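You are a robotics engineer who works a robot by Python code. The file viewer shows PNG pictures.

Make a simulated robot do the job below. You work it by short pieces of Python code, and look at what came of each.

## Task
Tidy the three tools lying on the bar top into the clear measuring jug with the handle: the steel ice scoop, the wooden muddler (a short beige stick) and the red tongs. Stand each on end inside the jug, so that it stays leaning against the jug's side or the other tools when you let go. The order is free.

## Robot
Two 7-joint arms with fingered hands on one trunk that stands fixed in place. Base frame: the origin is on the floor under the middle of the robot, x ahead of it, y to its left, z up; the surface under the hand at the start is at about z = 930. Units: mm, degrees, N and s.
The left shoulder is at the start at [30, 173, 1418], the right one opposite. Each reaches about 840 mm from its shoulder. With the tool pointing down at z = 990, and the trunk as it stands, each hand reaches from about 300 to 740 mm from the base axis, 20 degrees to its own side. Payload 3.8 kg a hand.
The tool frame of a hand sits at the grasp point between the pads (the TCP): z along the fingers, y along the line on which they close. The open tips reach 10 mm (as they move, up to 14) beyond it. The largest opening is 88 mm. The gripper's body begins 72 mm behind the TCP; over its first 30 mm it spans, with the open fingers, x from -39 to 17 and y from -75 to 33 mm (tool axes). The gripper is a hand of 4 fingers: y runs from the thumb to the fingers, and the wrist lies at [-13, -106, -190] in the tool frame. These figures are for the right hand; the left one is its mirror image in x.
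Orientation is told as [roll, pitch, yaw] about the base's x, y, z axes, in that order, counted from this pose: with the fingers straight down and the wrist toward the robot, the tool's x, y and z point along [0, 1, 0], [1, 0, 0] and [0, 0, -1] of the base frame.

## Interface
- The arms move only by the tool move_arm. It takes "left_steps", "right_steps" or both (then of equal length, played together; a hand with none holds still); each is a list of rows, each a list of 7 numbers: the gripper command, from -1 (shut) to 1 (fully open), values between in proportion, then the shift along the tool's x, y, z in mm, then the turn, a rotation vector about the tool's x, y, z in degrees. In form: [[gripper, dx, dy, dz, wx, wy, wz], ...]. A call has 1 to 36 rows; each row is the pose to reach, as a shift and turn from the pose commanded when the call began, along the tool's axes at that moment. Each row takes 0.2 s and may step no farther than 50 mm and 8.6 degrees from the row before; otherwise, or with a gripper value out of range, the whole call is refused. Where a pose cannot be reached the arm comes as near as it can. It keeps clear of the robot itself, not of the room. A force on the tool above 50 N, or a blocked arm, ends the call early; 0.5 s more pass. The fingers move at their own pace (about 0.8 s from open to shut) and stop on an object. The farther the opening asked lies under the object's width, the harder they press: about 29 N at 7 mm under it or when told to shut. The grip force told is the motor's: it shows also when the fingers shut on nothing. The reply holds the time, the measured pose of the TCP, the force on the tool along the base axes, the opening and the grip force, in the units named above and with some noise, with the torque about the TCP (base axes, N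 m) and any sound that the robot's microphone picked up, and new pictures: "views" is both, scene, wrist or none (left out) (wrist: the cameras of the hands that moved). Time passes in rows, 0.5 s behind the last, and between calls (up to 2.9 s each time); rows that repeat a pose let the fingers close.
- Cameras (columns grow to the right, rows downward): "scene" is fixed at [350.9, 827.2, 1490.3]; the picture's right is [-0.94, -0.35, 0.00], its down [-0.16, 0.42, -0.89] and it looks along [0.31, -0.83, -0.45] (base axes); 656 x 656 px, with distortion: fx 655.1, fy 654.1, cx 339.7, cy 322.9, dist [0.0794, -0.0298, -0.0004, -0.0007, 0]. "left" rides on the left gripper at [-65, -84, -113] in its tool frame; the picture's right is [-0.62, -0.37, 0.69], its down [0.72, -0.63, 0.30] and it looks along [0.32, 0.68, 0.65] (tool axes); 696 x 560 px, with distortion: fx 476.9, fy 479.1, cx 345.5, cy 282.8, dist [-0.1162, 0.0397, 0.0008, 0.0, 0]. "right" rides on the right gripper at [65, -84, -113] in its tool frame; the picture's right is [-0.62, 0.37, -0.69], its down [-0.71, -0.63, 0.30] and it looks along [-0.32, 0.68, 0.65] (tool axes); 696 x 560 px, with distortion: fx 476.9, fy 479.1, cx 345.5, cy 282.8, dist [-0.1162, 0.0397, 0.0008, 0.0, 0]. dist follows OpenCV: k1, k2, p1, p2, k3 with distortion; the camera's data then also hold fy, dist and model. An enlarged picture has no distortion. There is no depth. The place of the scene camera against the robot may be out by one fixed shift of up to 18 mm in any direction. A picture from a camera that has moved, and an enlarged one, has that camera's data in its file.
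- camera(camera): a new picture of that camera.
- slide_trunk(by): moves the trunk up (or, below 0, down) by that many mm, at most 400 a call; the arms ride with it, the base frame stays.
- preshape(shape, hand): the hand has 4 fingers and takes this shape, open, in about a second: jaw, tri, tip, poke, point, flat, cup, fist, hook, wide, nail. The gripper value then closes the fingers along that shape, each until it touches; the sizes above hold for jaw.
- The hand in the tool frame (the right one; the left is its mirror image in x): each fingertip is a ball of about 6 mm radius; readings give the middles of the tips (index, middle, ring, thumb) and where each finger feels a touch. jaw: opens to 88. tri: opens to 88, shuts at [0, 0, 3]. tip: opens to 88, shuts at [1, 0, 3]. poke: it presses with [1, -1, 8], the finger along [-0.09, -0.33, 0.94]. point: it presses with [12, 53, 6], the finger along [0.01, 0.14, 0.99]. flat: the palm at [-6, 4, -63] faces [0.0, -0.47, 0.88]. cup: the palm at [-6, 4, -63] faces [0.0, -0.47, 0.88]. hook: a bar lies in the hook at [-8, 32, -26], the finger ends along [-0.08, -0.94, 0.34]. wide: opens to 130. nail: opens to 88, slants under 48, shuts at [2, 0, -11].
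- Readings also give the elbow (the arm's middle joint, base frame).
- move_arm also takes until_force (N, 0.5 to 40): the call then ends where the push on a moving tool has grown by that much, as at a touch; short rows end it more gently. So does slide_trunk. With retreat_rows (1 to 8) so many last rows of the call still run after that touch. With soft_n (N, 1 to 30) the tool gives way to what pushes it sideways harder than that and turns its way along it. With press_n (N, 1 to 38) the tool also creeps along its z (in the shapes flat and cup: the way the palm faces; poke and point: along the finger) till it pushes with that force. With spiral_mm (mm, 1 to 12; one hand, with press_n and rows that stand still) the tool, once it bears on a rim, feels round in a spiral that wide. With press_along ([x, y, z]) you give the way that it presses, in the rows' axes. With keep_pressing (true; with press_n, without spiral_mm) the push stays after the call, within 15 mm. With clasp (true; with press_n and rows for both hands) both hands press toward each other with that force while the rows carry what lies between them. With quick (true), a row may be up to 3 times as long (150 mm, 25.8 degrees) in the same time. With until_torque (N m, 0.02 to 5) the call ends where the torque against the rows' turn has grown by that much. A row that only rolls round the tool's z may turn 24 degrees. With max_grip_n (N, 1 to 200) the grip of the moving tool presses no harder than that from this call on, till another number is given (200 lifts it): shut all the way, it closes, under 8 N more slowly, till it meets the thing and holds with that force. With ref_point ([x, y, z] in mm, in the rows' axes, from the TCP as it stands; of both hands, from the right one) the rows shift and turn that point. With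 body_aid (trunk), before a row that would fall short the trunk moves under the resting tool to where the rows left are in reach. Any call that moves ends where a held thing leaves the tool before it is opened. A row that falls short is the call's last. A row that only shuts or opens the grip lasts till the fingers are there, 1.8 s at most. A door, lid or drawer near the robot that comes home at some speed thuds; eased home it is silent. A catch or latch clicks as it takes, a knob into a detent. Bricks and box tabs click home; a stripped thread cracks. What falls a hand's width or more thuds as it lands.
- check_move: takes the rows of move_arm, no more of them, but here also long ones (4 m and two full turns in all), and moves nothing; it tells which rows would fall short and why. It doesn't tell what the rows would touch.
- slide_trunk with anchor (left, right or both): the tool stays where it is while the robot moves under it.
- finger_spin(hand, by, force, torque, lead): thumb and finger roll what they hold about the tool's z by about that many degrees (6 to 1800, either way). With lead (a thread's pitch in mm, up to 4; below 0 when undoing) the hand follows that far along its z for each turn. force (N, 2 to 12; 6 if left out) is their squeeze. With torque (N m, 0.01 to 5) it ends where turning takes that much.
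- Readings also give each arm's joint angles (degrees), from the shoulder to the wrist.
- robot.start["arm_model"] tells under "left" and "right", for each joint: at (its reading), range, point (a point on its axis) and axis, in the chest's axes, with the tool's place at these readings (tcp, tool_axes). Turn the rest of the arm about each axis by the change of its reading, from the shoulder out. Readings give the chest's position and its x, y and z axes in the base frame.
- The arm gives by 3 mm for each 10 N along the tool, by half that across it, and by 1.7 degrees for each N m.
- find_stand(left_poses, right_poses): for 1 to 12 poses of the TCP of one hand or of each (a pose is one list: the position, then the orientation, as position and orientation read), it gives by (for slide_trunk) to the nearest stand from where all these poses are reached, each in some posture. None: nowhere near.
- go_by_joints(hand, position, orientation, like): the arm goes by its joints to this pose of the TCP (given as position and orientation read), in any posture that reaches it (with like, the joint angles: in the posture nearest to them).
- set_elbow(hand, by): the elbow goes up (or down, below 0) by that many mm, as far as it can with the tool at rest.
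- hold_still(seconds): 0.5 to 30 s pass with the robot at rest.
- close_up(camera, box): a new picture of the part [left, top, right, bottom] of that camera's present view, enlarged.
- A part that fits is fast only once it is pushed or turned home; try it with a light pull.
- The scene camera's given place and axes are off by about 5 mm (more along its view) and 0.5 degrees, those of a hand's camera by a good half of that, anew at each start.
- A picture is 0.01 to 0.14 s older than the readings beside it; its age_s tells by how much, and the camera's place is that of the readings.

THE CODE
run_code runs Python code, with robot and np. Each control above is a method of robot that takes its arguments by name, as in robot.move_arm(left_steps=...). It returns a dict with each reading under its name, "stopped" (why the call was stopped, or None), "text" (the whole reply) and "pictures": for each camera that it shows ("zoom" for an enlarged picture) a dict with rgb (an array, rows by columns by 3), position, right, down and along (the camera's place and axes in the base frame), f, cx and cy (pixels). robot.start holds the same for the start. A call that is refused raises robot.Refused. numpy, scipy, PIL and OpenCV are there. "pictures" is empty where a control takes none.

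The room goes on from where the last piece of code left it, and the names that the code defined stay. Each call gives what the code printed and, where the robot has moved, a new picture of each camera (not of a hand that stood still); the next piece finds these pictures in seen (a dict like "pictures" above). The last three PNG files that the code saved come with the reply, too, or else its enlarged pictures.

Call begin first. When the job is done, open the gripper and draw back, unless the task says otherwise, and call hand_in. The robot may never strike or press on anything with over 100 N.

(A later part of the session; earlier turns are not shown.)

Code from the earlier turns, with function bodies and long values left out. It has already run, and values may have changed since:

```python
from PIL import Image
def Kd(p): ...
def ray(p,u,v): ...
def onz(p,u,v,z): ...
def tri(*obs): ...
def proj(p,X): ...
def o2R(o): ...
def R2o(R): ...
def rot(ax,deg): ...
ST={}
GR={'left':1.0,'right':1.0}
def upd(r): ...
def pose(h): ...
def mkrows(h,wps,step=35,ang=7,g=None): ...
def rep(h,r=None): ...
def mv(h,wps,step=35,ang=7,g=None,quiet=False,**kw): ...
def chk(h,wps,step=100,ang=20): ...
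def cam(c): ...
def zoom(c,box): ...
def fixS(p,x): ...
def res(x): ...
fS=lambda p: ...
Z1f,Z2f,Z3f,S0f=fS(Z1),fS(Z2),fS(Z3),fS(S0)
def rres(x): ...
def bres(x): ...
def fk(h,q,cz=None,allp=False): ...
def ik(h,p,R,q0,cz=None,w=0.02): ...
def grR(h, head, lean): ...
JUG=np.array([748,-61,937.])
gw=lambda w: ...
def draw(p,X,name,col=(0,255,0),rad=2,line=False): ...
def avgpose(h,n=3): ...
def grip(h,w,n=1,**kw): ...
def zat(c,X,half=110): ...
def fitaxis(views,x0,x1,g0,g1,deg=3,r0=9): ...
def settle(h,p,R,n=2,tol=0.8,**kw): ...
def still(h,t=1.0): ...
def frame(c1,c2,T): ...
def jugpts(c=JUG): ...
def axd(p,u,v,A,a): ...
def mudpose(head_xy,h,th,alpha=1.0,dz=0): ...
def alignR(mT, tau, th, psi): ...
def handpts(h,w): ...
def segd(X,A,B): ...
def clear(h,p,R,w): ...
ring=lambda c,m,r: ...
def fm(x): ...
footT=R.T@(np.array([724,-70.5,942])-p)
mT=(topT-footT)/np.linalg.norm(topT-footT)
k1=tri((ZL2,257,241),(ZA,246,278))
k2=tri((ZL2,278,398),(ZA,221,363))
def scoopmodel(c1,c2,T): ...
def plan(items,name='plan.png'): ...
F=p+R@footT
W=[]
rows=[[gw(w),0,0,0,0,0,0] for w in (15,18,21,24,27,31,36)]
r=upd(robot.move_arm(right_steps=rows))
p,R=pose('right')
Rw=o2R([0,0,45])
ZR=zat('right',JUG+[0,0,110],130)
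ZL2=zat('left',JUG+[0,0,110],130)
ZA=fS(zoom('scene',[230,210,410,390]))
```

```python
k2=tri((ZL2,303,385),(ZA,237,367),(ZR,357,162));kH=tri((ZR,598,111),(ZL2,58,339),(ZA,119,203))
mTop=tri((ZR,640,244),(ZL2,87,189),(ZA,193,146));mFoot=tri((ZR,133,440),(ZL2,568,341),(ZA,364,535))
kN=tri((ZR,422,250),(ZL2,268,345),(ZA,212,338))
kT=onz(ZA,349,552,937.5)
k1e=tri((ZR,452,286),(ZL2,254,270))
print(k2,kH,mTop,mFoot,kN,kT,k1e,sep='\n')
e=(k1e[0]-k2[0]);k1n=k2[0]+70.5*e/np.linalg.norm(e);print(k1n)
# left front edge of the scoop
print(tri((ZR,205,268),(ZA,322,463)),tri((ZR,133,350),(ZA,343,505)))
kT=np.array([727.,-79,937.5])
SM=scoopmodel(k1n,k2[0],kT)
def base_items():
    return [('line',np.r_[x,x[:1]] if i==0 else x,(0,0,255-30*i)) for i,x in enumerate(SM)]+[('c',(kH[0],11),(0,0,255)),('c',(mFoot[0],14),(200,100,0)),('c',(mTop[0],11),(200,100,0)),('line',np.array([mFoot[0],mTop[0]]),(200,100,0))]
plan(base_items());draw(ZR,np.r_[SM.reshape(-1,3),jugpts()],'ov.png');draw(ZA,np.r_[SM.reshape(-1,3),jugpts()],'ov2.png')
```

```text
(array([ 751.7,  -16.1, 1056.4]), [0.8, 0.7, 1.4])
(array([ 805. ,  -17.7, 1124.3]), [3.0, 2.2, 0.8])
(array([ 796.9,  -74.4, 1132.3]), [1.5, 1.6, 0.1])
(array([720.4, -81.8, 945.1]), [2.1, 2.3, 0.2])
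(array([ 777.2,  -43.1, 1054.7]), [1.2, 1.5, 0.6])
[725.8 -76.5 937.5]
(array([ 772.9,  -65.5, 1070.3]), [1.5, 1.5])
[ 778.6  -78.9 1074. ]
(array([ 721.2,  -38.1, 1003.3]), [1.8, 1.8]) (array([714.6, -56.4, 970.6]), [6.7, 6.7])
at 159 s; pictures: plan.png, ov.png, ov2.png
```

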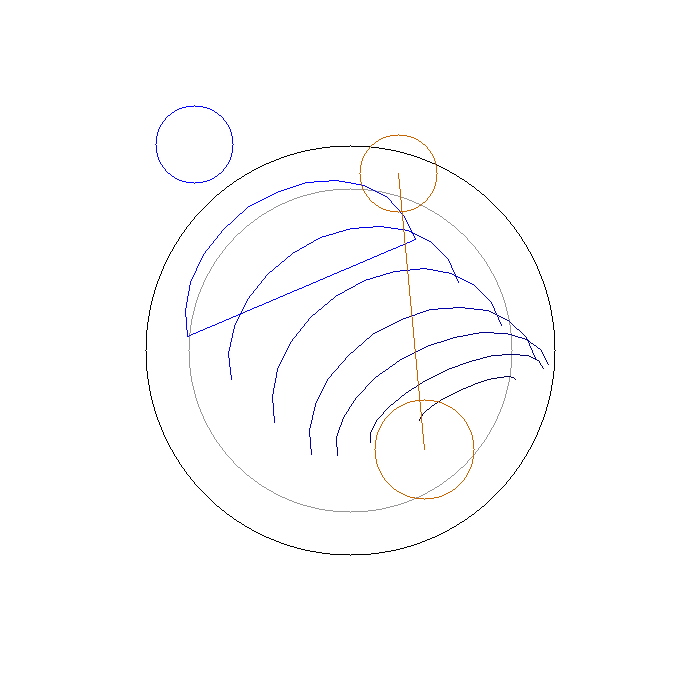

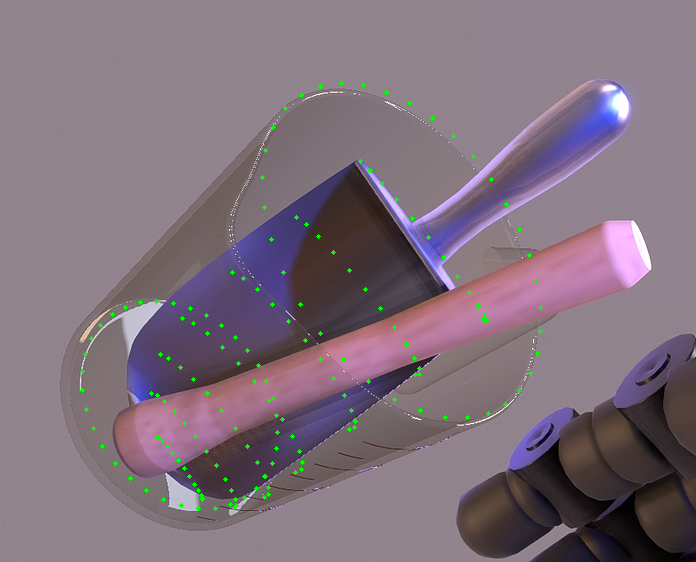

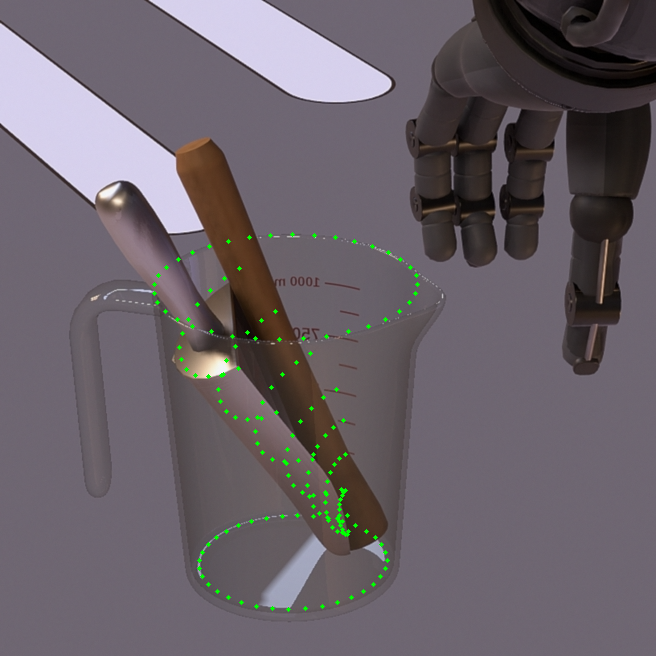

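```python
for u,v in [(587,142),(520,375),(440,650)]: print(onz(S0f,u,v,932))
Rt=grR('left',19.8,24)
chk('left',[([620,310,1070],Rt),([665,322,945],Rt)])
mv('left',[([600,280,1120],Rt),([635,315,1030],Rt)],g=gw(50),step=25,ang=6)
upd(robot.hold_still(seconds=0.5))
T1=cam('left');ZT2=zat('left',[650,318,946],110)
mv('left',[([600,370,1000],Rt)],step=20)
upd(robot.hold_still(seconds=0.5))
T2=cam('left');ZT3=zat('left',[650,318,946],110)
Image.fromarray(T1['rgb']).save('a.png');Image.fromarray(ZT2['rgb']).save('b.png');Image.fromarray(ZT3['rgb']).save('c.png')
```

```text
[  380.7 -2213.6   932. ]
[ 409.5 -155.2  932. ]
[421.9 394.5 932. ]
every row is in reach
left fingertips at the last pose, as now bent (base frame): [[675.0, 287.0, 939.0], [687.0, 292.0, 945.0], [697.0, 296.0, 953.0], [654.0, 357.0, 942.0]]
left p [633.7, 317.1, 1029.6] o [24.2, -0.1, -70.0] F [0.9, 0.5, 0.2] T [0.0, 0.0, 0.0] w 48.1 gf 0.0 q [42.6, 54.9, 39.0, 68.9, -14.5, 38.0, -99.3] elbow [251.6, 393.1, 1301.5] chest z 1208.6
left p [601.4, 368.2, 999.4] o [24.1, -0.2, -70.0] F [-0.1, -0.4, -0.5] T [-0.02, 0.0, -0.02] w 48.1 gf 0.1 q [51.5, 56.0, 41.8, 71.0, -13.6, 38.8, -106.8] elbow [225.9, 422.6, 1288.0] chest z 1208.6
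at 164 s; pictures: scene, left, a.png, b.png, c.png
```

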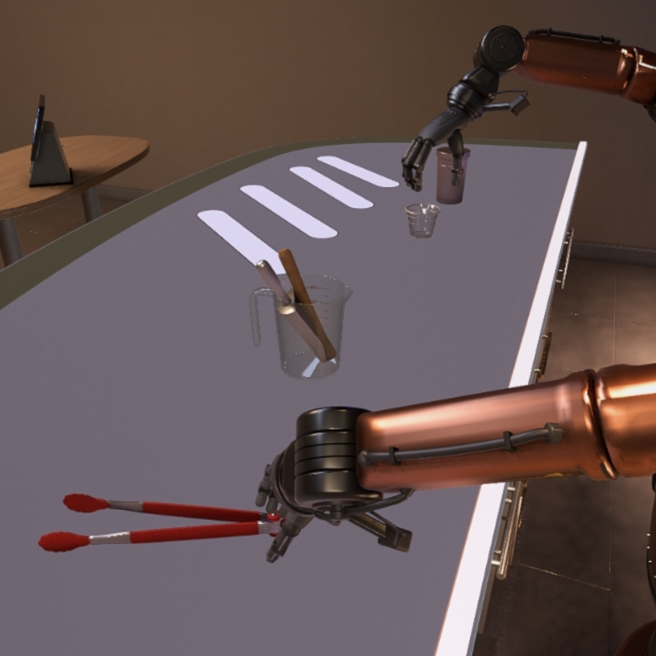

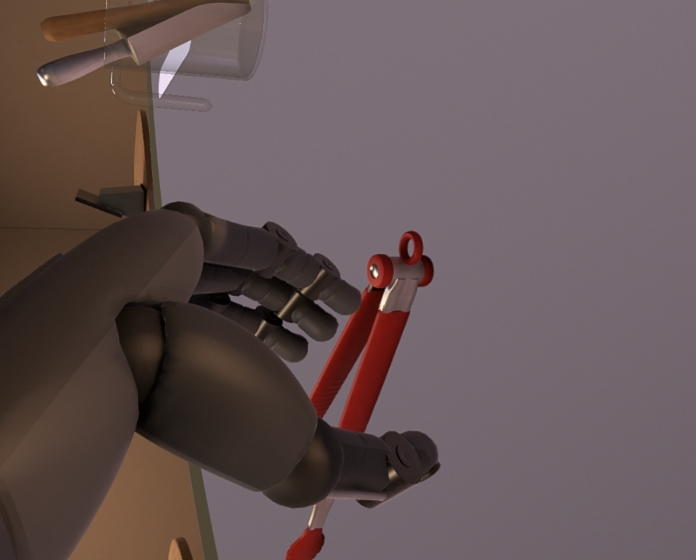

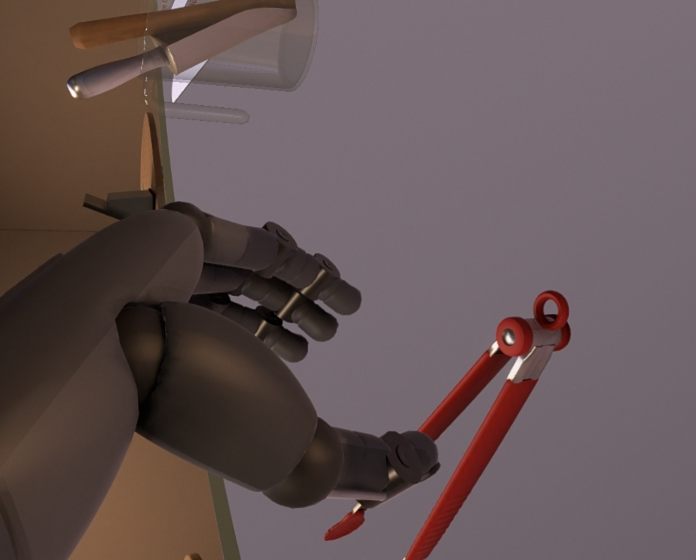

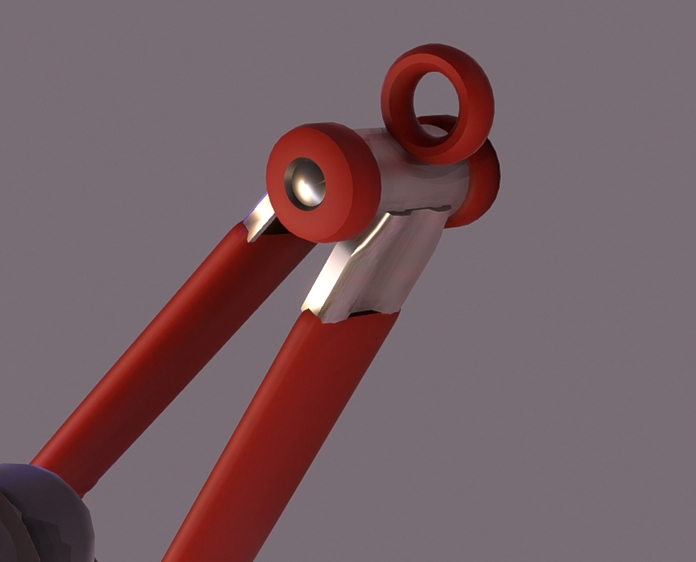

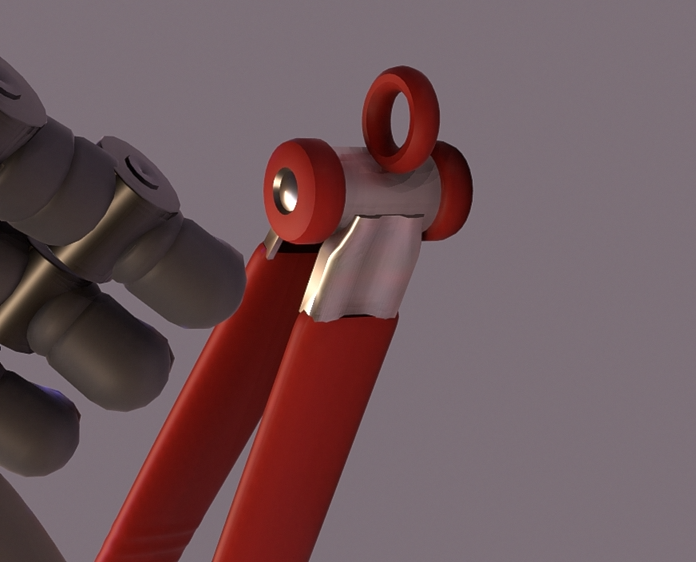

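```python
riv=tri((ZT2,305,183),(ZT3,285,191));rg=tri((ZT2,437,104),(ZT3,401,118))
print(riv,rg)
print('sleeve top',tri((ZT2,303,311),(ZT3,302,313)),'bottom',tri((ZT2,400,312),(ZT3,398,316)),'other',tri((ZT2,245,224),(ZT3,264,243)))
print('knob dia',np.linalg.norm(onz(ZT2,268,180,958)-onz(ZT2,350,195,958)),np.linalg.norm(onz(ZT3,293,139,956)-onz(ZT3,305,244,956)))
u=np.array([np.cos(np.radians(19.8)),np.sin(np.radians(19.8)),0])
tg=np.r_[riv[0][:2],945.5]+38*u;print(tg)
mv('left',[(tg+[-8,0,45],Rt),(tg+[0,0,14],Rt)],step=15,g=gw(46))
mv('left',[(tg,Rt)],step=4,until_force=3)
settle('left',tg,Rt,2)
r=grip('left',30)
r=grip('left',5,n=5,max_grip_n=8)
```

```text
(array([633.5, 310.5, 963.2]), [0.5, 0.5]) (array([620.6, 306.1, 948.5]), [0.4, 0.4])
sleeve top (array([649.6, 322.9, 955.9]), [0.5, 0.5]) bottom (array([647.5, 325.4, 940.1]), [0.3, 0.3]) other (array([652.5, 308.5, 956.8]), [0.5, 0.5])
knob dia 14.395681188649942 16.716161845272932
[669.3 323.4 945.5]
left p [670.7, 323.6, 960.6] o [23.7, -0.1, -70.5] F [1.0, -0.5, 0.0] T [0.0, 0.03, -0.02] w 45.7 gf 0.1 q [38.0, 69.6, 38.0, 49.2, -15.8, 43.6, -104.9] elbow [289.7, 365.7, 1229.2] chest z 1208.6
left p [666.7, 324.4, 944.5] o [24.0, 0.4, -70.5] F [-0.8, 0.4, -0.4] T [0.0, 0.02, 0.01] w 45.7 gf 0.0 q [38.4, 70.8, 37.7, 49.6, -16.3, 41.8, -105.9] elbow [287.6, 368.0, 1220.6] chest z 1208.6
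left p [668.5, 321.4, 945.9] o [24.1, 0.0, -70.1] F [0.0, -0.6, -0.3] T [0.04, -0.01, -0.01] w 45.7 gf 0.1 q [38.7, 70.6, 37.8, 50.4, -16.0, 41.1, -105.5] elbow [288.5, 366.3, 1221.4] chest z 1208.6
left p [668.7, 321.5, 945.5] o [24.1, 0.0, -70.1] F [0.1, 0.8, 0.0] T [-0.01, -0.02, -0.01] w 30.6 gf 0.1 q [38.6, 70.7, 37.8, 50.2, -16.0, 41.2, -105.6] elbow [289.8, 368.9, 1220.9] chest z 1208.6
[[-5.2, 20.0, 3.1], [8.8, 19.5, 3.7], [23.2, 20.7, 0.0], [0.2, -20.0, 2.0]] []
left p [668.7, 321.9, 945.6] o [24.1, 0.0, -70.1] F [0.7, 1.3, 0.6] T [0.01, 0.04, -0.04] w 17.0 gf 7.7 q [38.6, 70.7, 37.8, 50.2, -16.0, 41.2, -105.6] elbow [289.3, 369.7, 1221.4] chest z 1208.6
[[-4.2, 14.1, 2.9], [8.7, 15.1, 3.4], [24.3, 15.4, 0.3], [0.7, -15.6, 2.8]] [('left_touch', [[-5.4, 9.8, 3.1], [9.3, 9.9, 4.0], [23.2, 10.9, 0.3], [-0.2, -11.9, 3.3]])]
at 171 s; pictures: scene, left
```

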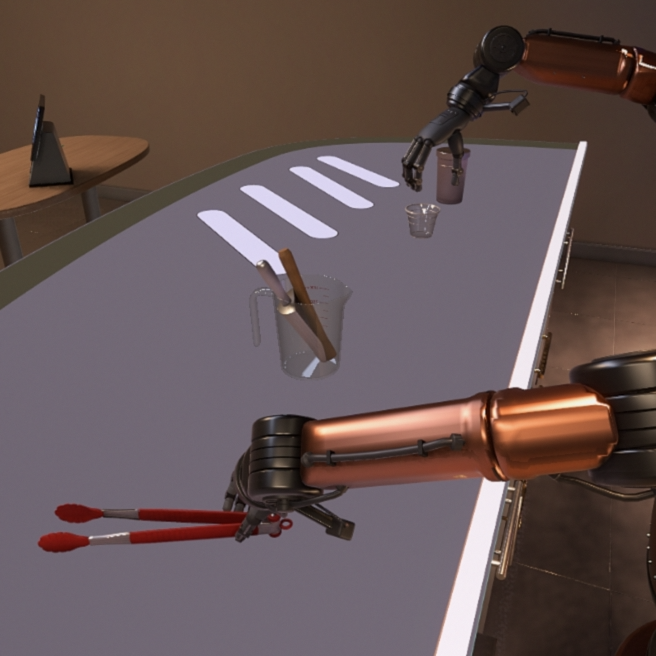

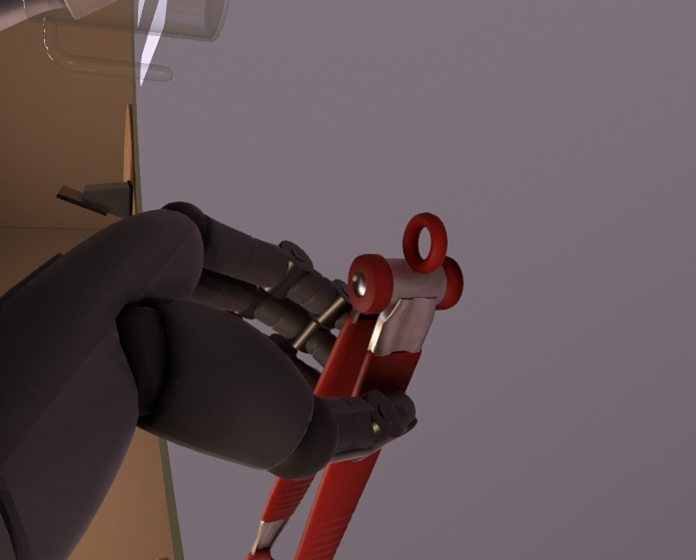

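```python
r=grip('left',5,n=4,max_grip_n=20)
ZA=fS(zoom('scene',[20,400,310,650]))
p,R=pose('left')
H2=48
u2=np.array([np.cos(np.radians(H2)),np.sin(np.radians(H2)),0])
goal=np.array([495,130,945.6])+60*u2;print(goal,goal+185*u2)
Rt2=grR('left',H2,24)
chk('left',[(p+[0,0,6],R),(goal+[0,0,6],Rt2),(goal,Rt2)])
Rg2=grR('left',H2,0)
print(ik('left',goal+180*u2,Rg2,ST['left_joint angles']))
```

```text
left p [668.9, 322.2, 945.4] o [23.9, -0.1, -70.2] F [0.3, -0.5, 0.2] T [-0.05, 0.02, -0.05] w 12.5 gf 19.7 q [38.6, 70.8, 37.9, 50.1, -16.0, 41.3, -105.6] elbow [289.0, 366.7, 1222.4] chest z 1208.6
[[-4.2, 10.4, 2.5], [9.3, 11.7, 2.5], [22.7, 11.7, 0.4], [0.8, -9.3, 1.6]] [('left_touch', [[-2.9, 8.2, 2.7], [9.9, 7.9, 2.8], [22.5, 8.4, 0.6], [1.6, -6.5, 2.8]])]
[535.1 174.6 945.6] [658.9 312.1 945.6]
every row is in reach
left fingertips at the last pose, as now bent (base frame): [[542.0, 165.0, 941.0], [551.0, 174.0, 947.0], [558.0, 182.0, 955.0], [529.0, 182.0, 944.0]]
(array([ 31.8,  70. ,  26.6,  45.2, -10.8,  45.2, -67.6]), np.float64(0.008758060989422634))
at 172 s; pictures: scene, left, 269_zoom.png
```

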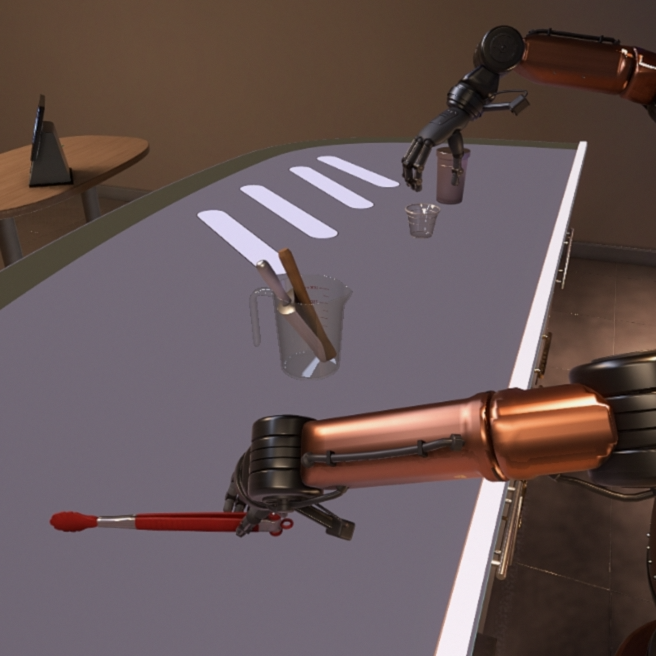

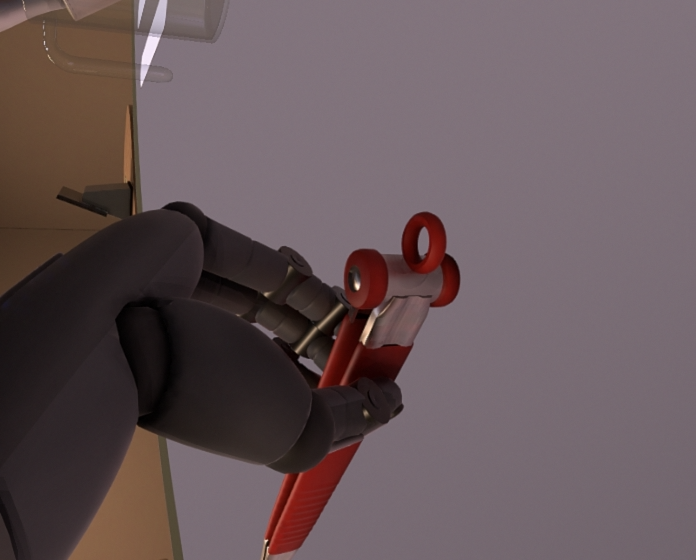

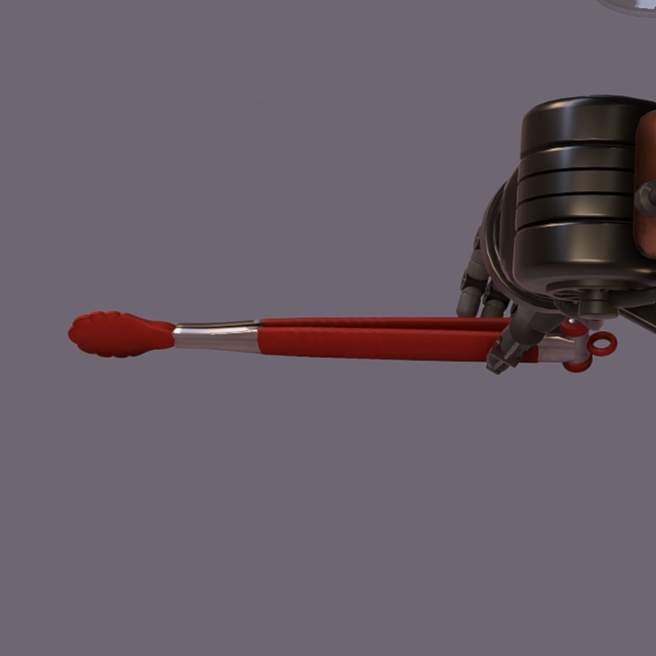

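```python
goal=np.array([485,115,945.5])+60*u2
p,R=pose('left')
mv('left',[(p+[0,0,10],R)],step=4)
still('left',0.5)
mv('left',[(goal+[0,0,10],Rt2)],step=9,ang=2)
mv('left',[(goal+[0,0,-1],Rt2)],step=2,until_force=2)
ZA=fS(zoom('scene',[200,340,460,600]))
```

```text
left p [667.6, 322.2, 955.7] o [24.0, 0.0, -70.0] F [0.1, 0.4, -0.5] T [-0.01, 0.02, -0.01] w 12.3 gf 19.8 q [38.6, 69.2, 37.8, 51.4, -15.9, 41.4, -104.7] elbow [287.9, 369.4, 1233.0] chest z 1208.6
  > left_touch: [[-5.1, 8.8, 2.9], [8.5, 8.0, 2.9], [22.9, 8.7, 0.9], [0.1, -7.1, 2.0]]
meanF [0.17, -0.17, -0.62] T [-0.04, 0.05, -0.05] w 11.5 gf 20.0 tips [[-5.0, 11.4, 3.6], [9.9, 10.5, 3.2], [23.3, 10.9, 0.7], [-0.1, -10.4, 1.7]] touch [[-5.0, 7.5, 2.8], [9.8, 7.2, 3.6], [22.2, 7.0, 1.3], [-0.2, -7.5, 2.1]]
left p [527.1, 159.0, 956.2] o [23.7, -0.1, -42.0] F [0.2, -0.4, -1.1] T [0.0, 0.0, -0.02] w 10.9 gf 20.5 q [7.8, 44.1, 3.2, 118.0, 8.2, -24.4, -72.9] elbow [278.6, 272.7, 1391.3] chest z 1208.6
  > left_touch: [[-5.6, 8.1, 2.8], [8.9, 7.1, 2.8], [21.8, 6.9, 1.5], [-0.2, -7.5, 2.2]]
STOPPED: stopped in row 6 (left hand): the force on the tool changed by as much as was asked; the commanded pose now lies on the row's line, as far along as the tool got
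left p [525.7, 159.6, 945.4] o [24.1, 0.4, -41.8] F [0.4, -0.3, -1.1] T [-0.02, -0.02, -0.02] w 10.8 gf 19.8 q [7.6, 46.0, 2.6, 117.6, 8.3, -25.9, -72.9] elbow [283.1, 272.1, 1380.5] chest z 1208.6
  > left_touch: [[-4.8, 8.2, 2.9], [9.1, 6.6, 3.1], [22.9, 8.8, 0.1], [0.0, -7.1, 1.7]]
at 181 s; pictures: scene, left, 276_zoom.png
```

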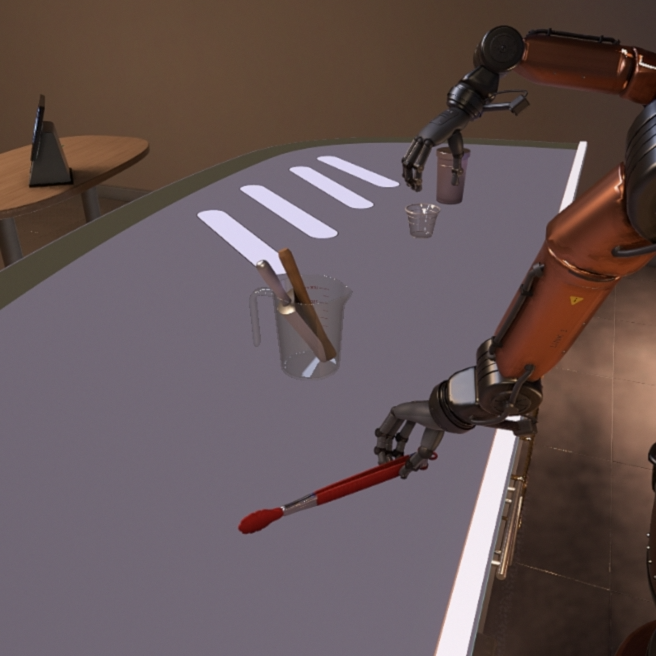

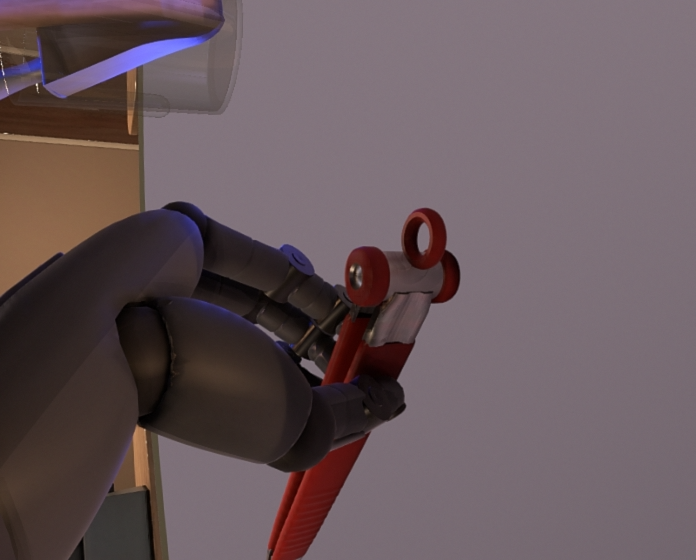

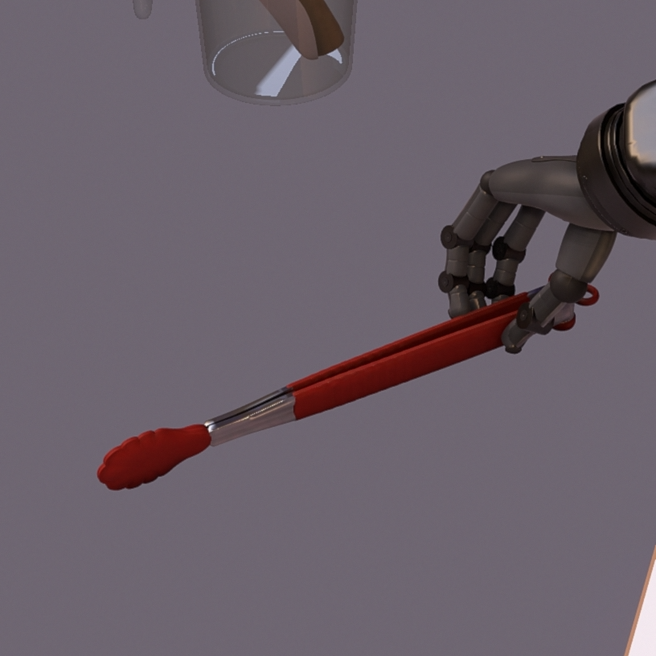

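```python
rows=[[gw(w),0,0,0,0,0,0] for w in (8,11,14,17,20,23,26,29,33,38,46)]
r=upd(robot.move_arm(left_steps=rows));GR['left']=gw(46);rep('left',r)
p,R=pose('left')
mv('left',[(p+[0,0,60],R)],step=15)
ZA=fS(zoom('scene',[200,340,460,600]))
Rg2=grR('left',H2,4)
gp=np.array([485,115,948])+245*u2
mv('left',[(gp+[-20,-25,100],Rg2)],g=1.0,step=25)
upd(robot.hold_still(seconds=0.5))
T3=cam('left')
```

```text
left p [523.9, 158.4, 945.9] o [23.9, 0.3, -41.7] F [-0.1, -0.8, -0.5] T [0.0, 0.01, -0.01] w 45.3 gf 0.0 q [7.5, 46.0, 2.6, 117.7, 8.3, -26.1, -72.9] elbow [286.0, 269.4, 1384.2] chest z 1208.6
left p [526.2, 160.3, 1005.3] o [23.9, 0.3, -41.7] F [0.2, -0.5, 0.6] T [0.01, -0.01, 0.04] w 45.2 gf 0.1 q [1.4, 36.5, -1.0, 119.4, 13.4, -18.3, -73.9] elbow [249.7, 260.5, 1429.7] chest z 1208.6
left p [627.3, 272.3, 1049.6] o [4.3, -0.2, -42.3] F [1.0, -0.9, 0.2] T [-0.02, -0.02, 0.0] w 80.9 gf 0.1 q [21.0, 47.0, 8.9, 71.2, 9.0, 35.5, -71.6] elbow [271.4, 320.2, 1362.8] chest z 1208.6
at 188 s; pictures: scene, left, 280_zoom.png
```

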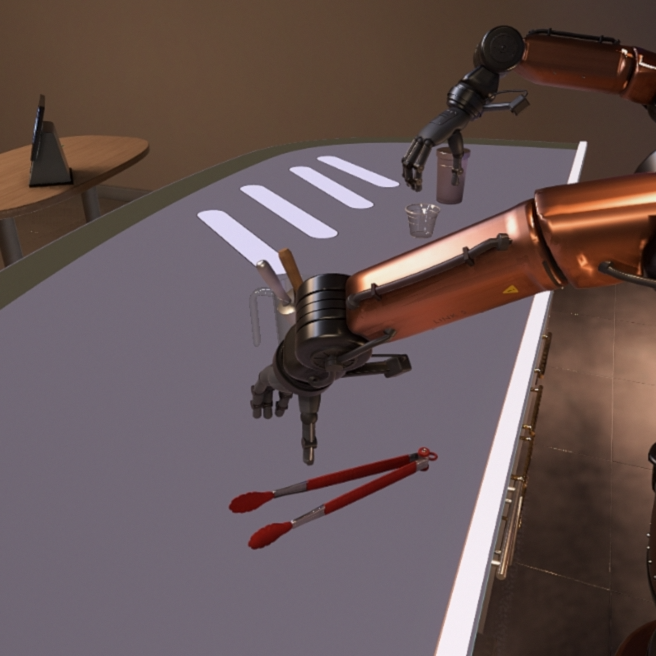

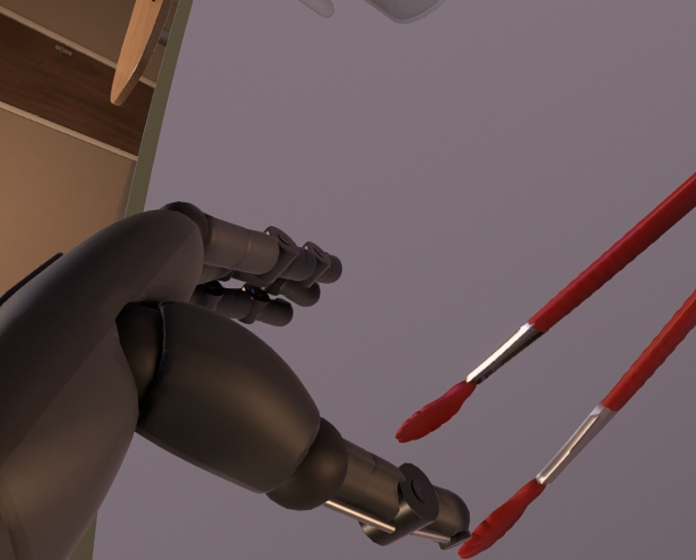

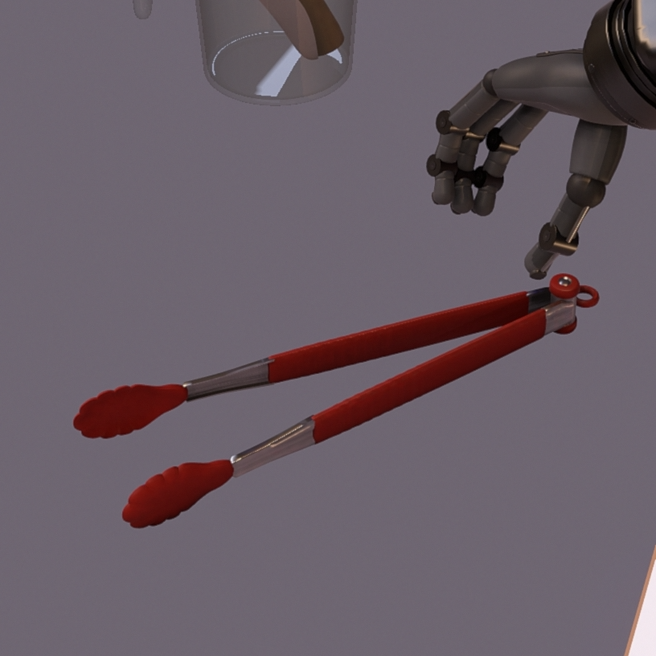

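```python
t1=tri((T3,397,438),(ZA,74,417));t2=tri((T3,459,555),(ZA,123,514));n1=tri((T3,470,384),(ZA,187,392));n2=tri((T3,540,484),(ZA,233,467))
print(t1,t2,n1,n2,sep='\n')
rv=onz(ZA,564,283,963);rg=onz(ZA,588,296,948);print(rv,rg)
tm=(t1[0]+t2[0])/2;nm=(n1[0]+n2[0])/2;dd=tm-rv;H3=np.degrees(np.arctan2(dd[1],dd[0]));print(tm,nm,H3,np.linalg.norm((tm-rg)[:2]),np.linalg.norm((tm-nm)[:2]))
u3=np.array([np.cos(np.radians(H3)),np.sin(np.radians(H3)),0])
Rg2=grR('left',H3,0)
tg=np.r_[(tm-33*u3)[:2],950.5];print(tg,ik('left',tg,Rg2,ST['left_joint angles']))
chk('left',[(tg+[0,0,40],Rg2),(tg,Rg2)])
```

```text
(array([701.2, 304.2, 948.6]), [0.6, 0.6])
(array([651.5, 350.1, 946.5]), [1.0, 1.0])
(array([658.6, 268.4, 947.6]), [0.7, 0.7])
(array([616.3, 307.1, 946.9]), [0.3, 0.3])
[501.5 140.9 963. ] [490.9 127.9 948. ]
[676.3 327.2 947.5] [637.5 287.7 947.2] 46.81303260930932 272.21504840296427 55.36807427826554
[653.7 303.1 950.5] (array([ 25.7,  67.2,  10.1,  46.6,   9.6,  45.3, -76.9]), np.float64(0.01640720341403466))
every row is in reach
left fingertips at the last pose, as now bent (base frame): [[686.0, 265.0, 947.0], [697.0, 274.0, 947.0], [707.0, 284.0, 949.0], [618.0, 336.0, 949.0]]
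at 191 s; pictures: scene
```

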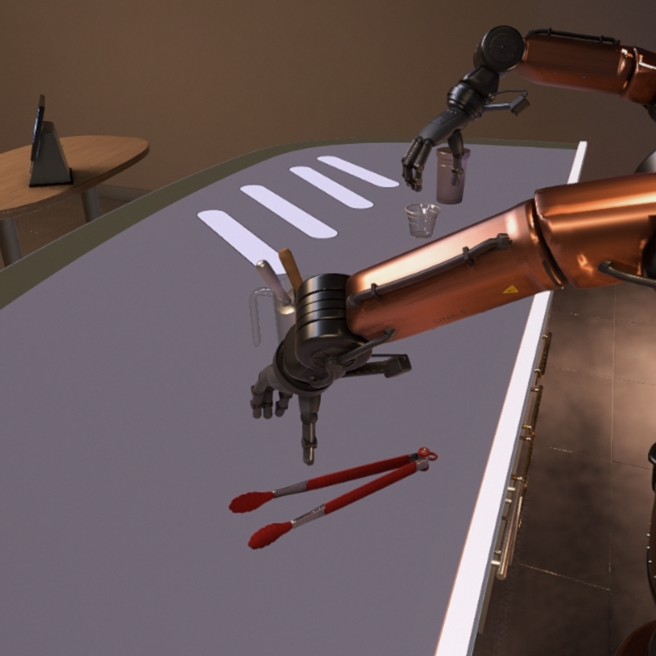

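```python
mv('left',[(tg+[0,0,45],Rg2),(tg+[0,0,28],Rg2)],step=15)
settle('left',tg+[0,0,28],Rg2,2)
mv('left',[(tg,Rg2)],step=4,until_force=3)
settle('left',tg,Rg2,2)
T4=cam('left');Image.fromarray(T4['rgb']).save('a.png')
rows=[[gw(w),0,0,0,0,0,0] for w in (78,70,62,54,46,38,30,24,18,12,6,0,0)]
r=upd(robot.move_arm(left_steps=rows,max_grip_n=8));GR['left']=-1.0;rep('left',r)
still('left',0.5)
ZA=fS(zoom('scene',[200,340,460,600]))
```

```text
left p [654.3, 299.5, 978.3] o [-0.2, 0.2, -42.9] F [-0.4, 1.1, -0.2] T [0.0, -0.04, 0.0] w 80.9 gf 0.0 q [24.5, 63.8, 9.9, 48.5, 9.2, 46.5, -74.7] elbow [307.0, 325.8, 1271.2] chest z 1208.6
left p [653.5, 303.2, 978.5] o [-0.2, 0.1, -43.1] F [0.1, -0.2, -0.1] T [0.0, -0.01, -0.03] w 80.9 gf 0.0 q [24.8, 63.8, 9.9, 48.2, 9.2, 46.8, -74.8] elbow [309.7, 326.1, 1271.2] chest z 1208.6
left p [653.6, 303.3, 950.5] o [-0.2, 0.1, -43.1] F [1.1, 0.1, 0.3] T [0.01, -0.02, -0.02] w 80.9 gf 0.1 q [25.7, 67.2, 10.4, 46.5, 9.2, 45.5, -76.4] elbow [312.1, 323.2, 1251.1] chest z 1208.6
left p [653.9, 303.5, 949.9] o [0.3, -0.1, -43.0] F [0.3, -0.4, -0.5] T [0.04, 0.03, -0.03] w 80.9 gf 0.0 q [25.8, 67.0, 10.5, 47.1, 9.2, 44.7, -76.8] elbow [314.0, 327.7, 1252.5] chest z 1208.6
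left p [653.8, 303.5, 949.6] o [0.2, -0.2, -43.1] F [0.4, -0.2, 0.9] T [0.0, 0.03, 0.03] w 23.8 gf 5.0 q [25.8, 67.0, 10.6, 47.1, 9.2, 44.7, -76.8] elbow [311.1, 328.9, 1252.3] chest z 1208.6
meanF [0.27, -0.15, -0.14] T [0.0, 0.01, -0.02] w 22.9 gf 5.3 tips [[-5.4, 17.2, 2.6], [8.8, 16.7, 3.3], [22.8, 28.3, -0.5], [0.1, -13.1, 2.0]] touch [[-5.1, 11.7, 2.9], [8.8, 12.0, 2.7], None, [-0.2, -8.4, 2.1]]
at 205 s; pictures: scene, left, a.png
```

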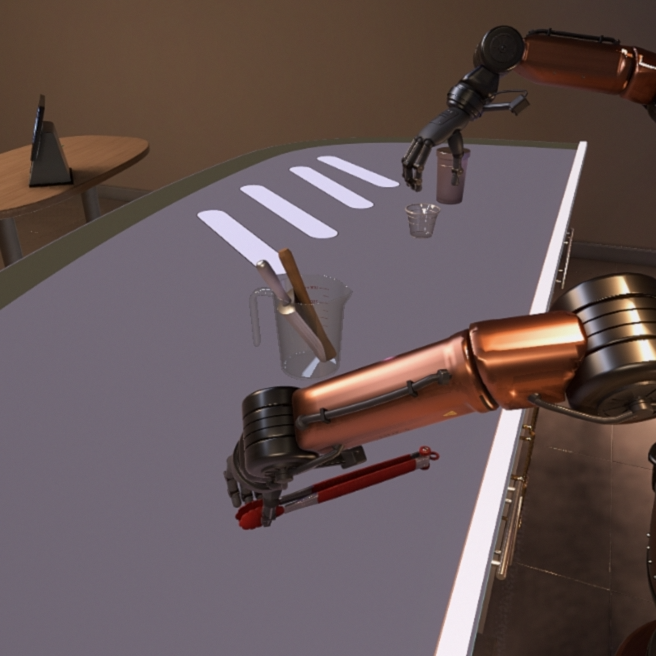

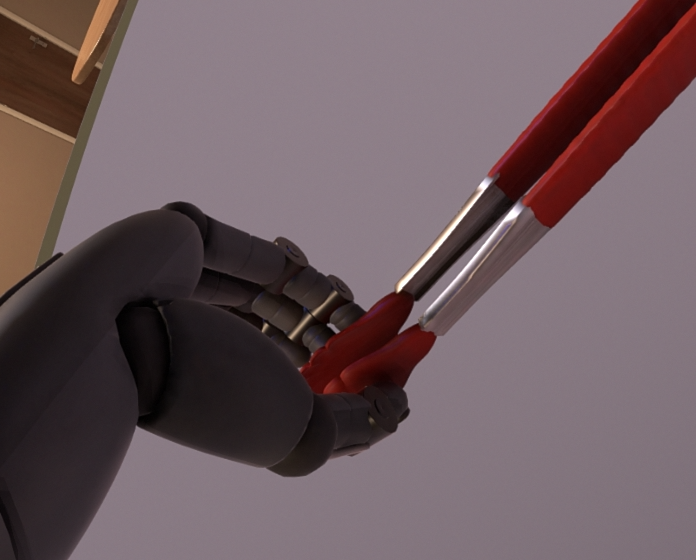

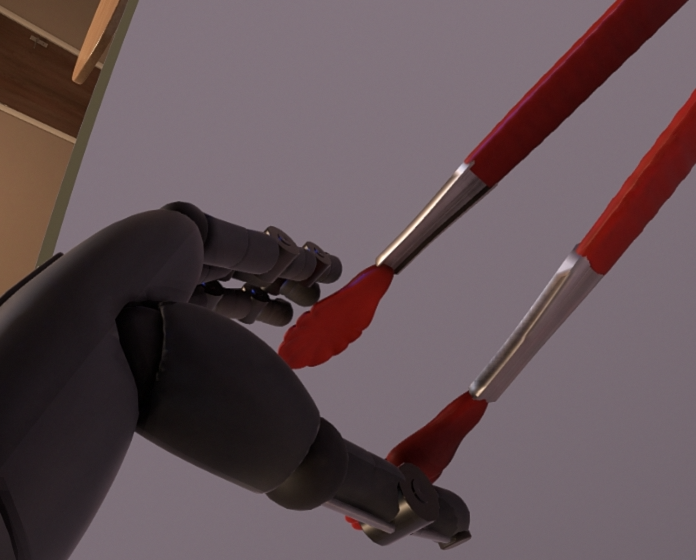

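```python
r=grip('left',0,n=5,max_grip_n=15)
r=grip('left',0,n=4,max_grip_n=25)
still('left',1)
ZA=fS(zoom('scene',[200,370,460,630]))
```

```text
left p [653.9, 303.6, 949.6] o [0.3, -0.2, -43.1] F [-0.1, 0.0, -0.5] T [0.02, 0.04, 0.02] w 14.8 gf 7.5 q [25.8, 67.0, 10.5, 47.1, 9.2, 44.7, -76.8] elbow [311.1, 328.9, 1252.3] chest z 1208.6
[[-4.6, 10.9, 2.5], [8.7, 12.6, 1.3], [22.1, 22.8, 0.0], [-0.3, -4.0, -0.5]] [('left_touch', [[-6.0, 6.6, 2.0], None, None, [0.9, -0.2, 0.9]])]
left p [653.7, 303.3, 949.6] o [0.2, -0.2, -43.1] F [-0.4, -0.6, 0.0] T [-0.01, 0.03, 0.0] w 11.3 gf 17.4 q [25.8, 67.0, 10.6, 47.1, 9.2, 44.7, -76.8] elbow [311.1, 328.9, 1252.3] chest z 1208.6
[[-3.6, 11.0, 3.3], [9.6, 11.0, 2.2], [22.7, 16.3, -0.3], [-0.3, -4.0, 0.3]] [('left_touch', [[-4.0, 6.9, 2.2], [9.1, 7.3, 0.5], None, [0.1, -0.3, 0.8]])]
meanF [-0.35, -0.43, 0.25] T [0.03, 0.03, 0.02] w 9.6 gf 17.5 tips [[-5.4, 10.1, 2.5], [8.7, 10.1, 1.4], [22.6, 15.3, -0.8], [0.6, -3.9, 0.6]] touch [[-4.9, 6.3, 2.1], [8.6, 5.4, 2.7], None, [0.0, 0.3, 1.0]]
at 208 s; pictures: scene, left, 300_zoom.png
```

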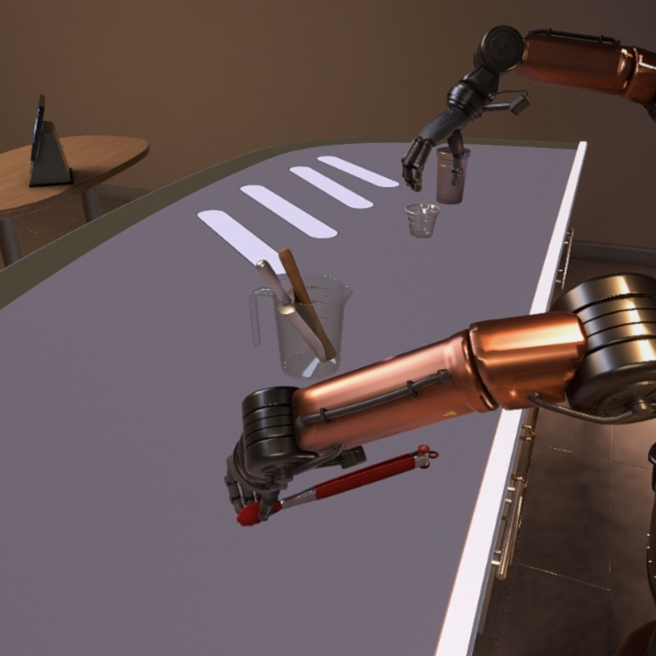

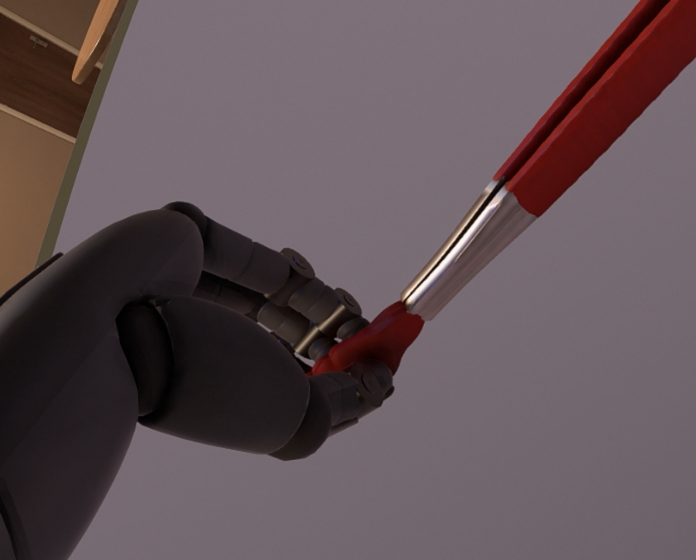

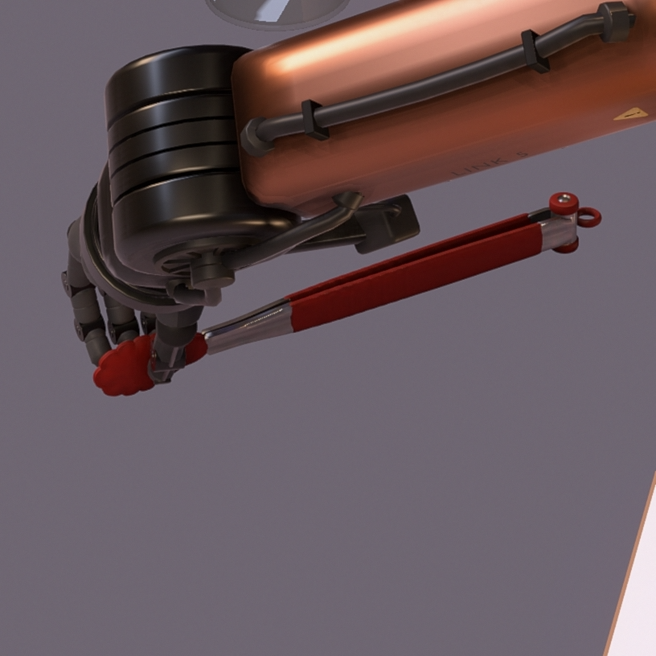

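```python
r=grip('left',0,n=4,max_grip_n=30)
p,R=pose('left')
rvn=onz(fS(zoom('scene',[200,370,460,630])),564,199,963)
hingeT=R.T@(np.r_[rvn[:2],947.8]-p);print(rvn,hingeT)
wps=[]
for th in np.linspace(0,80,17)[1:]:
    k=th/80;Rk=grR('left',H3+(32-H3)*k,th);off=Rk@hingeT;t_=np.radians(th)
    hz=932.5+max(15.3*np.cos(t_)+7*np.sin(t_),20*np.sin(t_)+2.2)+2*k**3
    xy=p[:2]+k*(np.array([630,200])-p[:2])
    wps.append((np.r_[xy,hz-off[2]],Rk))
chk('left',wps)
mv('left',wps[:6],step=10,ang=2.6)
still('left',0.5)
```

```text
left p [653.9, 303.6, 949.6] o [0.2, -0.1, -42.9] F [-0.2, -0.5, -0.3] T [-0.02, 0.02, 0.0] w 7.9 gf 20.2 q [25.8, 67.0, 10.6, 47.1, 9.2, 44.7, -76.8] elbow [311.1, 328.9, 1252.3] chest z 1208.6
[[-5.8, 10.2, 4.0], [10.6, 10.3, 1.8], [23.0, 11.1, -1.0], [0.6, -3.9, 0.6]] [('left_touch', [[-7.2, 6.1, 3.0], [10.0, 5.9, 2.0], None, [-0.4, -1.1, 0.6]])]
[503.4 133.  963. ] [-227.4    5.9    1. ]
every row is in reach
left fingertips at the last pose, as now bent (base frame): [[636.0, 193.0, 1175.0], [637.0, 194.0, 1191.0], [637.0, 193.0, 1204.0], [628.0, 205.0, 1181.0]]
left p [644.9, 264.3, 1066.8] o [30.0, -0.4, -49.2] F [0.0, 0.0, -0.7] T [0.03, 0.0, -0.02] w 6.3 gf 28.7 q [18.2, 40.7, 9.6, 88.0, 1.7, 7.5, -82.6] elbow [255.7, 312.6, 1393.1] chest z 1208.6
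  > left_touch: [[-5.3, 5.7, 3.1], [7.1, 5.0, 1.0], [21.3, 3.4, -0.3], [-0.9, -1.9, 1.1]]
meanF [-0.23, 0.37, -0.48] T [0.02, 0.07, -0.03] w 6.2 gf 29.6 tips [[-5.2, 9.2, 3.0], [6.7, 8.7, 1.5], [22.9, 7.5, -2.3], [-1.1, -4.9, 1.0]] touch [[-4.7, 5.8, 2.6], [6.5, 5.0, 1.4], [22.7, 2.5, -1.4], [-0.9, -1.7, 1.0]]
at 213 s; pictures: scene, left, 303_zoom.png
```

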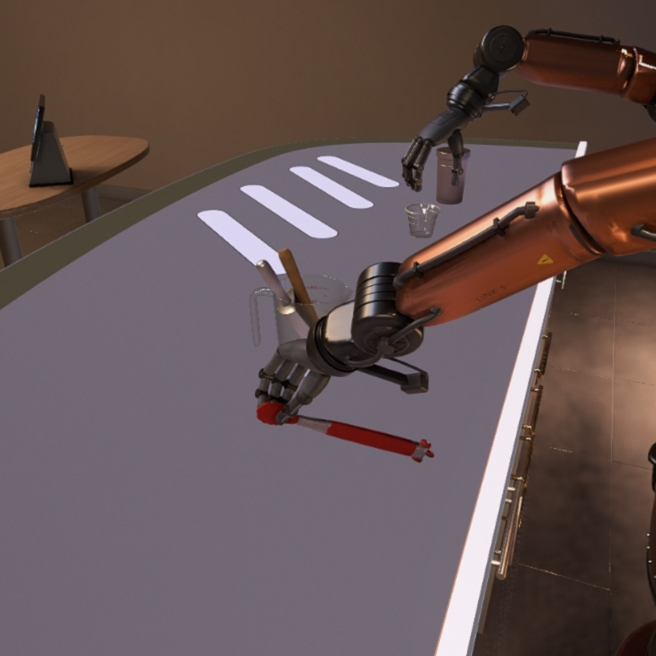

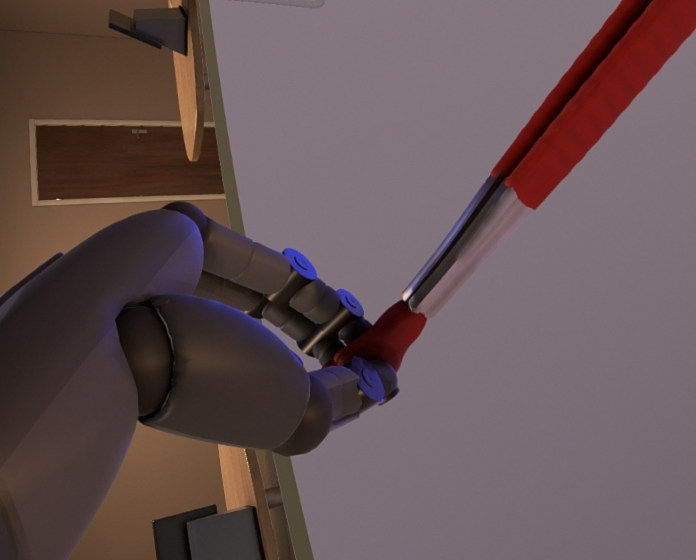

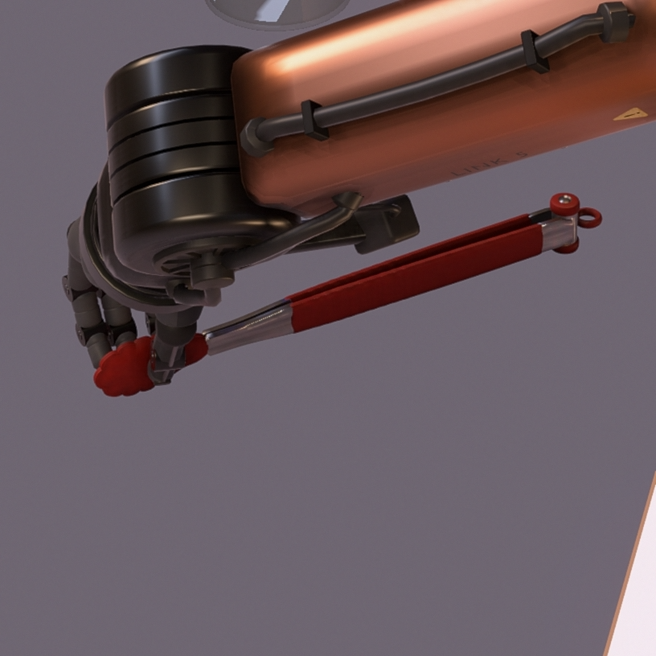

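```python
mv('left',wps[6:],step=10,ang=2.6)
p,R=pose('left')
mv('left',[(p+[0,0,50],grR('left',30,85))],step=10,ang=2.6)
still('left',1)
T5=cam('left')
ZA=fS(zoom('scene',[220,230,470,480]))
```

```text
left p [630.8, 201.7, 1179.4] o [80.1, 0.2, -57.9] F [0.2, -0.8, -0.5] T [0.03, 0.02, -0.03] w 5.0 gf 28.8 q [1.4, 31.5, -0.5, 116.6, -5.5, -48.9, -101.2] elbow [229.1, 267.3, 1448.1] chest z 1208.7
  > left_touch: [[-3.2, 6.5, 2.8], [8.6, 2.5, 1.6], [20.9, -0.6, -3.3], [-0.2, -2.1, 1.0]]
left p [630.7, 201.1, 1230.7] o [84.7, -0.1, -60.0] F [0.5, 0.2, -0.9] T [0.05, 0.02, 0.01] w 4.8 gf 28.7 q [0.6, 26.7, -0.4, 116.3, -8.6, -47.0, -101.4] elbow [207.8, 270.1, 1464.1] chest z 1208.7
  > left_touch: [[-5.2, 6.4, 3.6], [9.1, 3.1, 1.6], [21.2, 2.0, -1.2], [0.1, -2.6, 1.7]]
meanF [-0.33, -0.12, -1.33] T [0.03, 0.0, -0.02] w 4.2 gf 29.0 tips [[-10.3, 5.8, 2.1], [10.2, 7.2, 1.1], [22.9, 7.5, -1.9], [-0.3, -7.1, 2.2]] touch [[-9.8, 2.8, 2.6], [10.0, 3.7, 2.6], [23.2, 3.1, -2.1], [0.0, -2.8, 2.4]]
at 220 s; pictures: scene, left, 312_zoom.png
```

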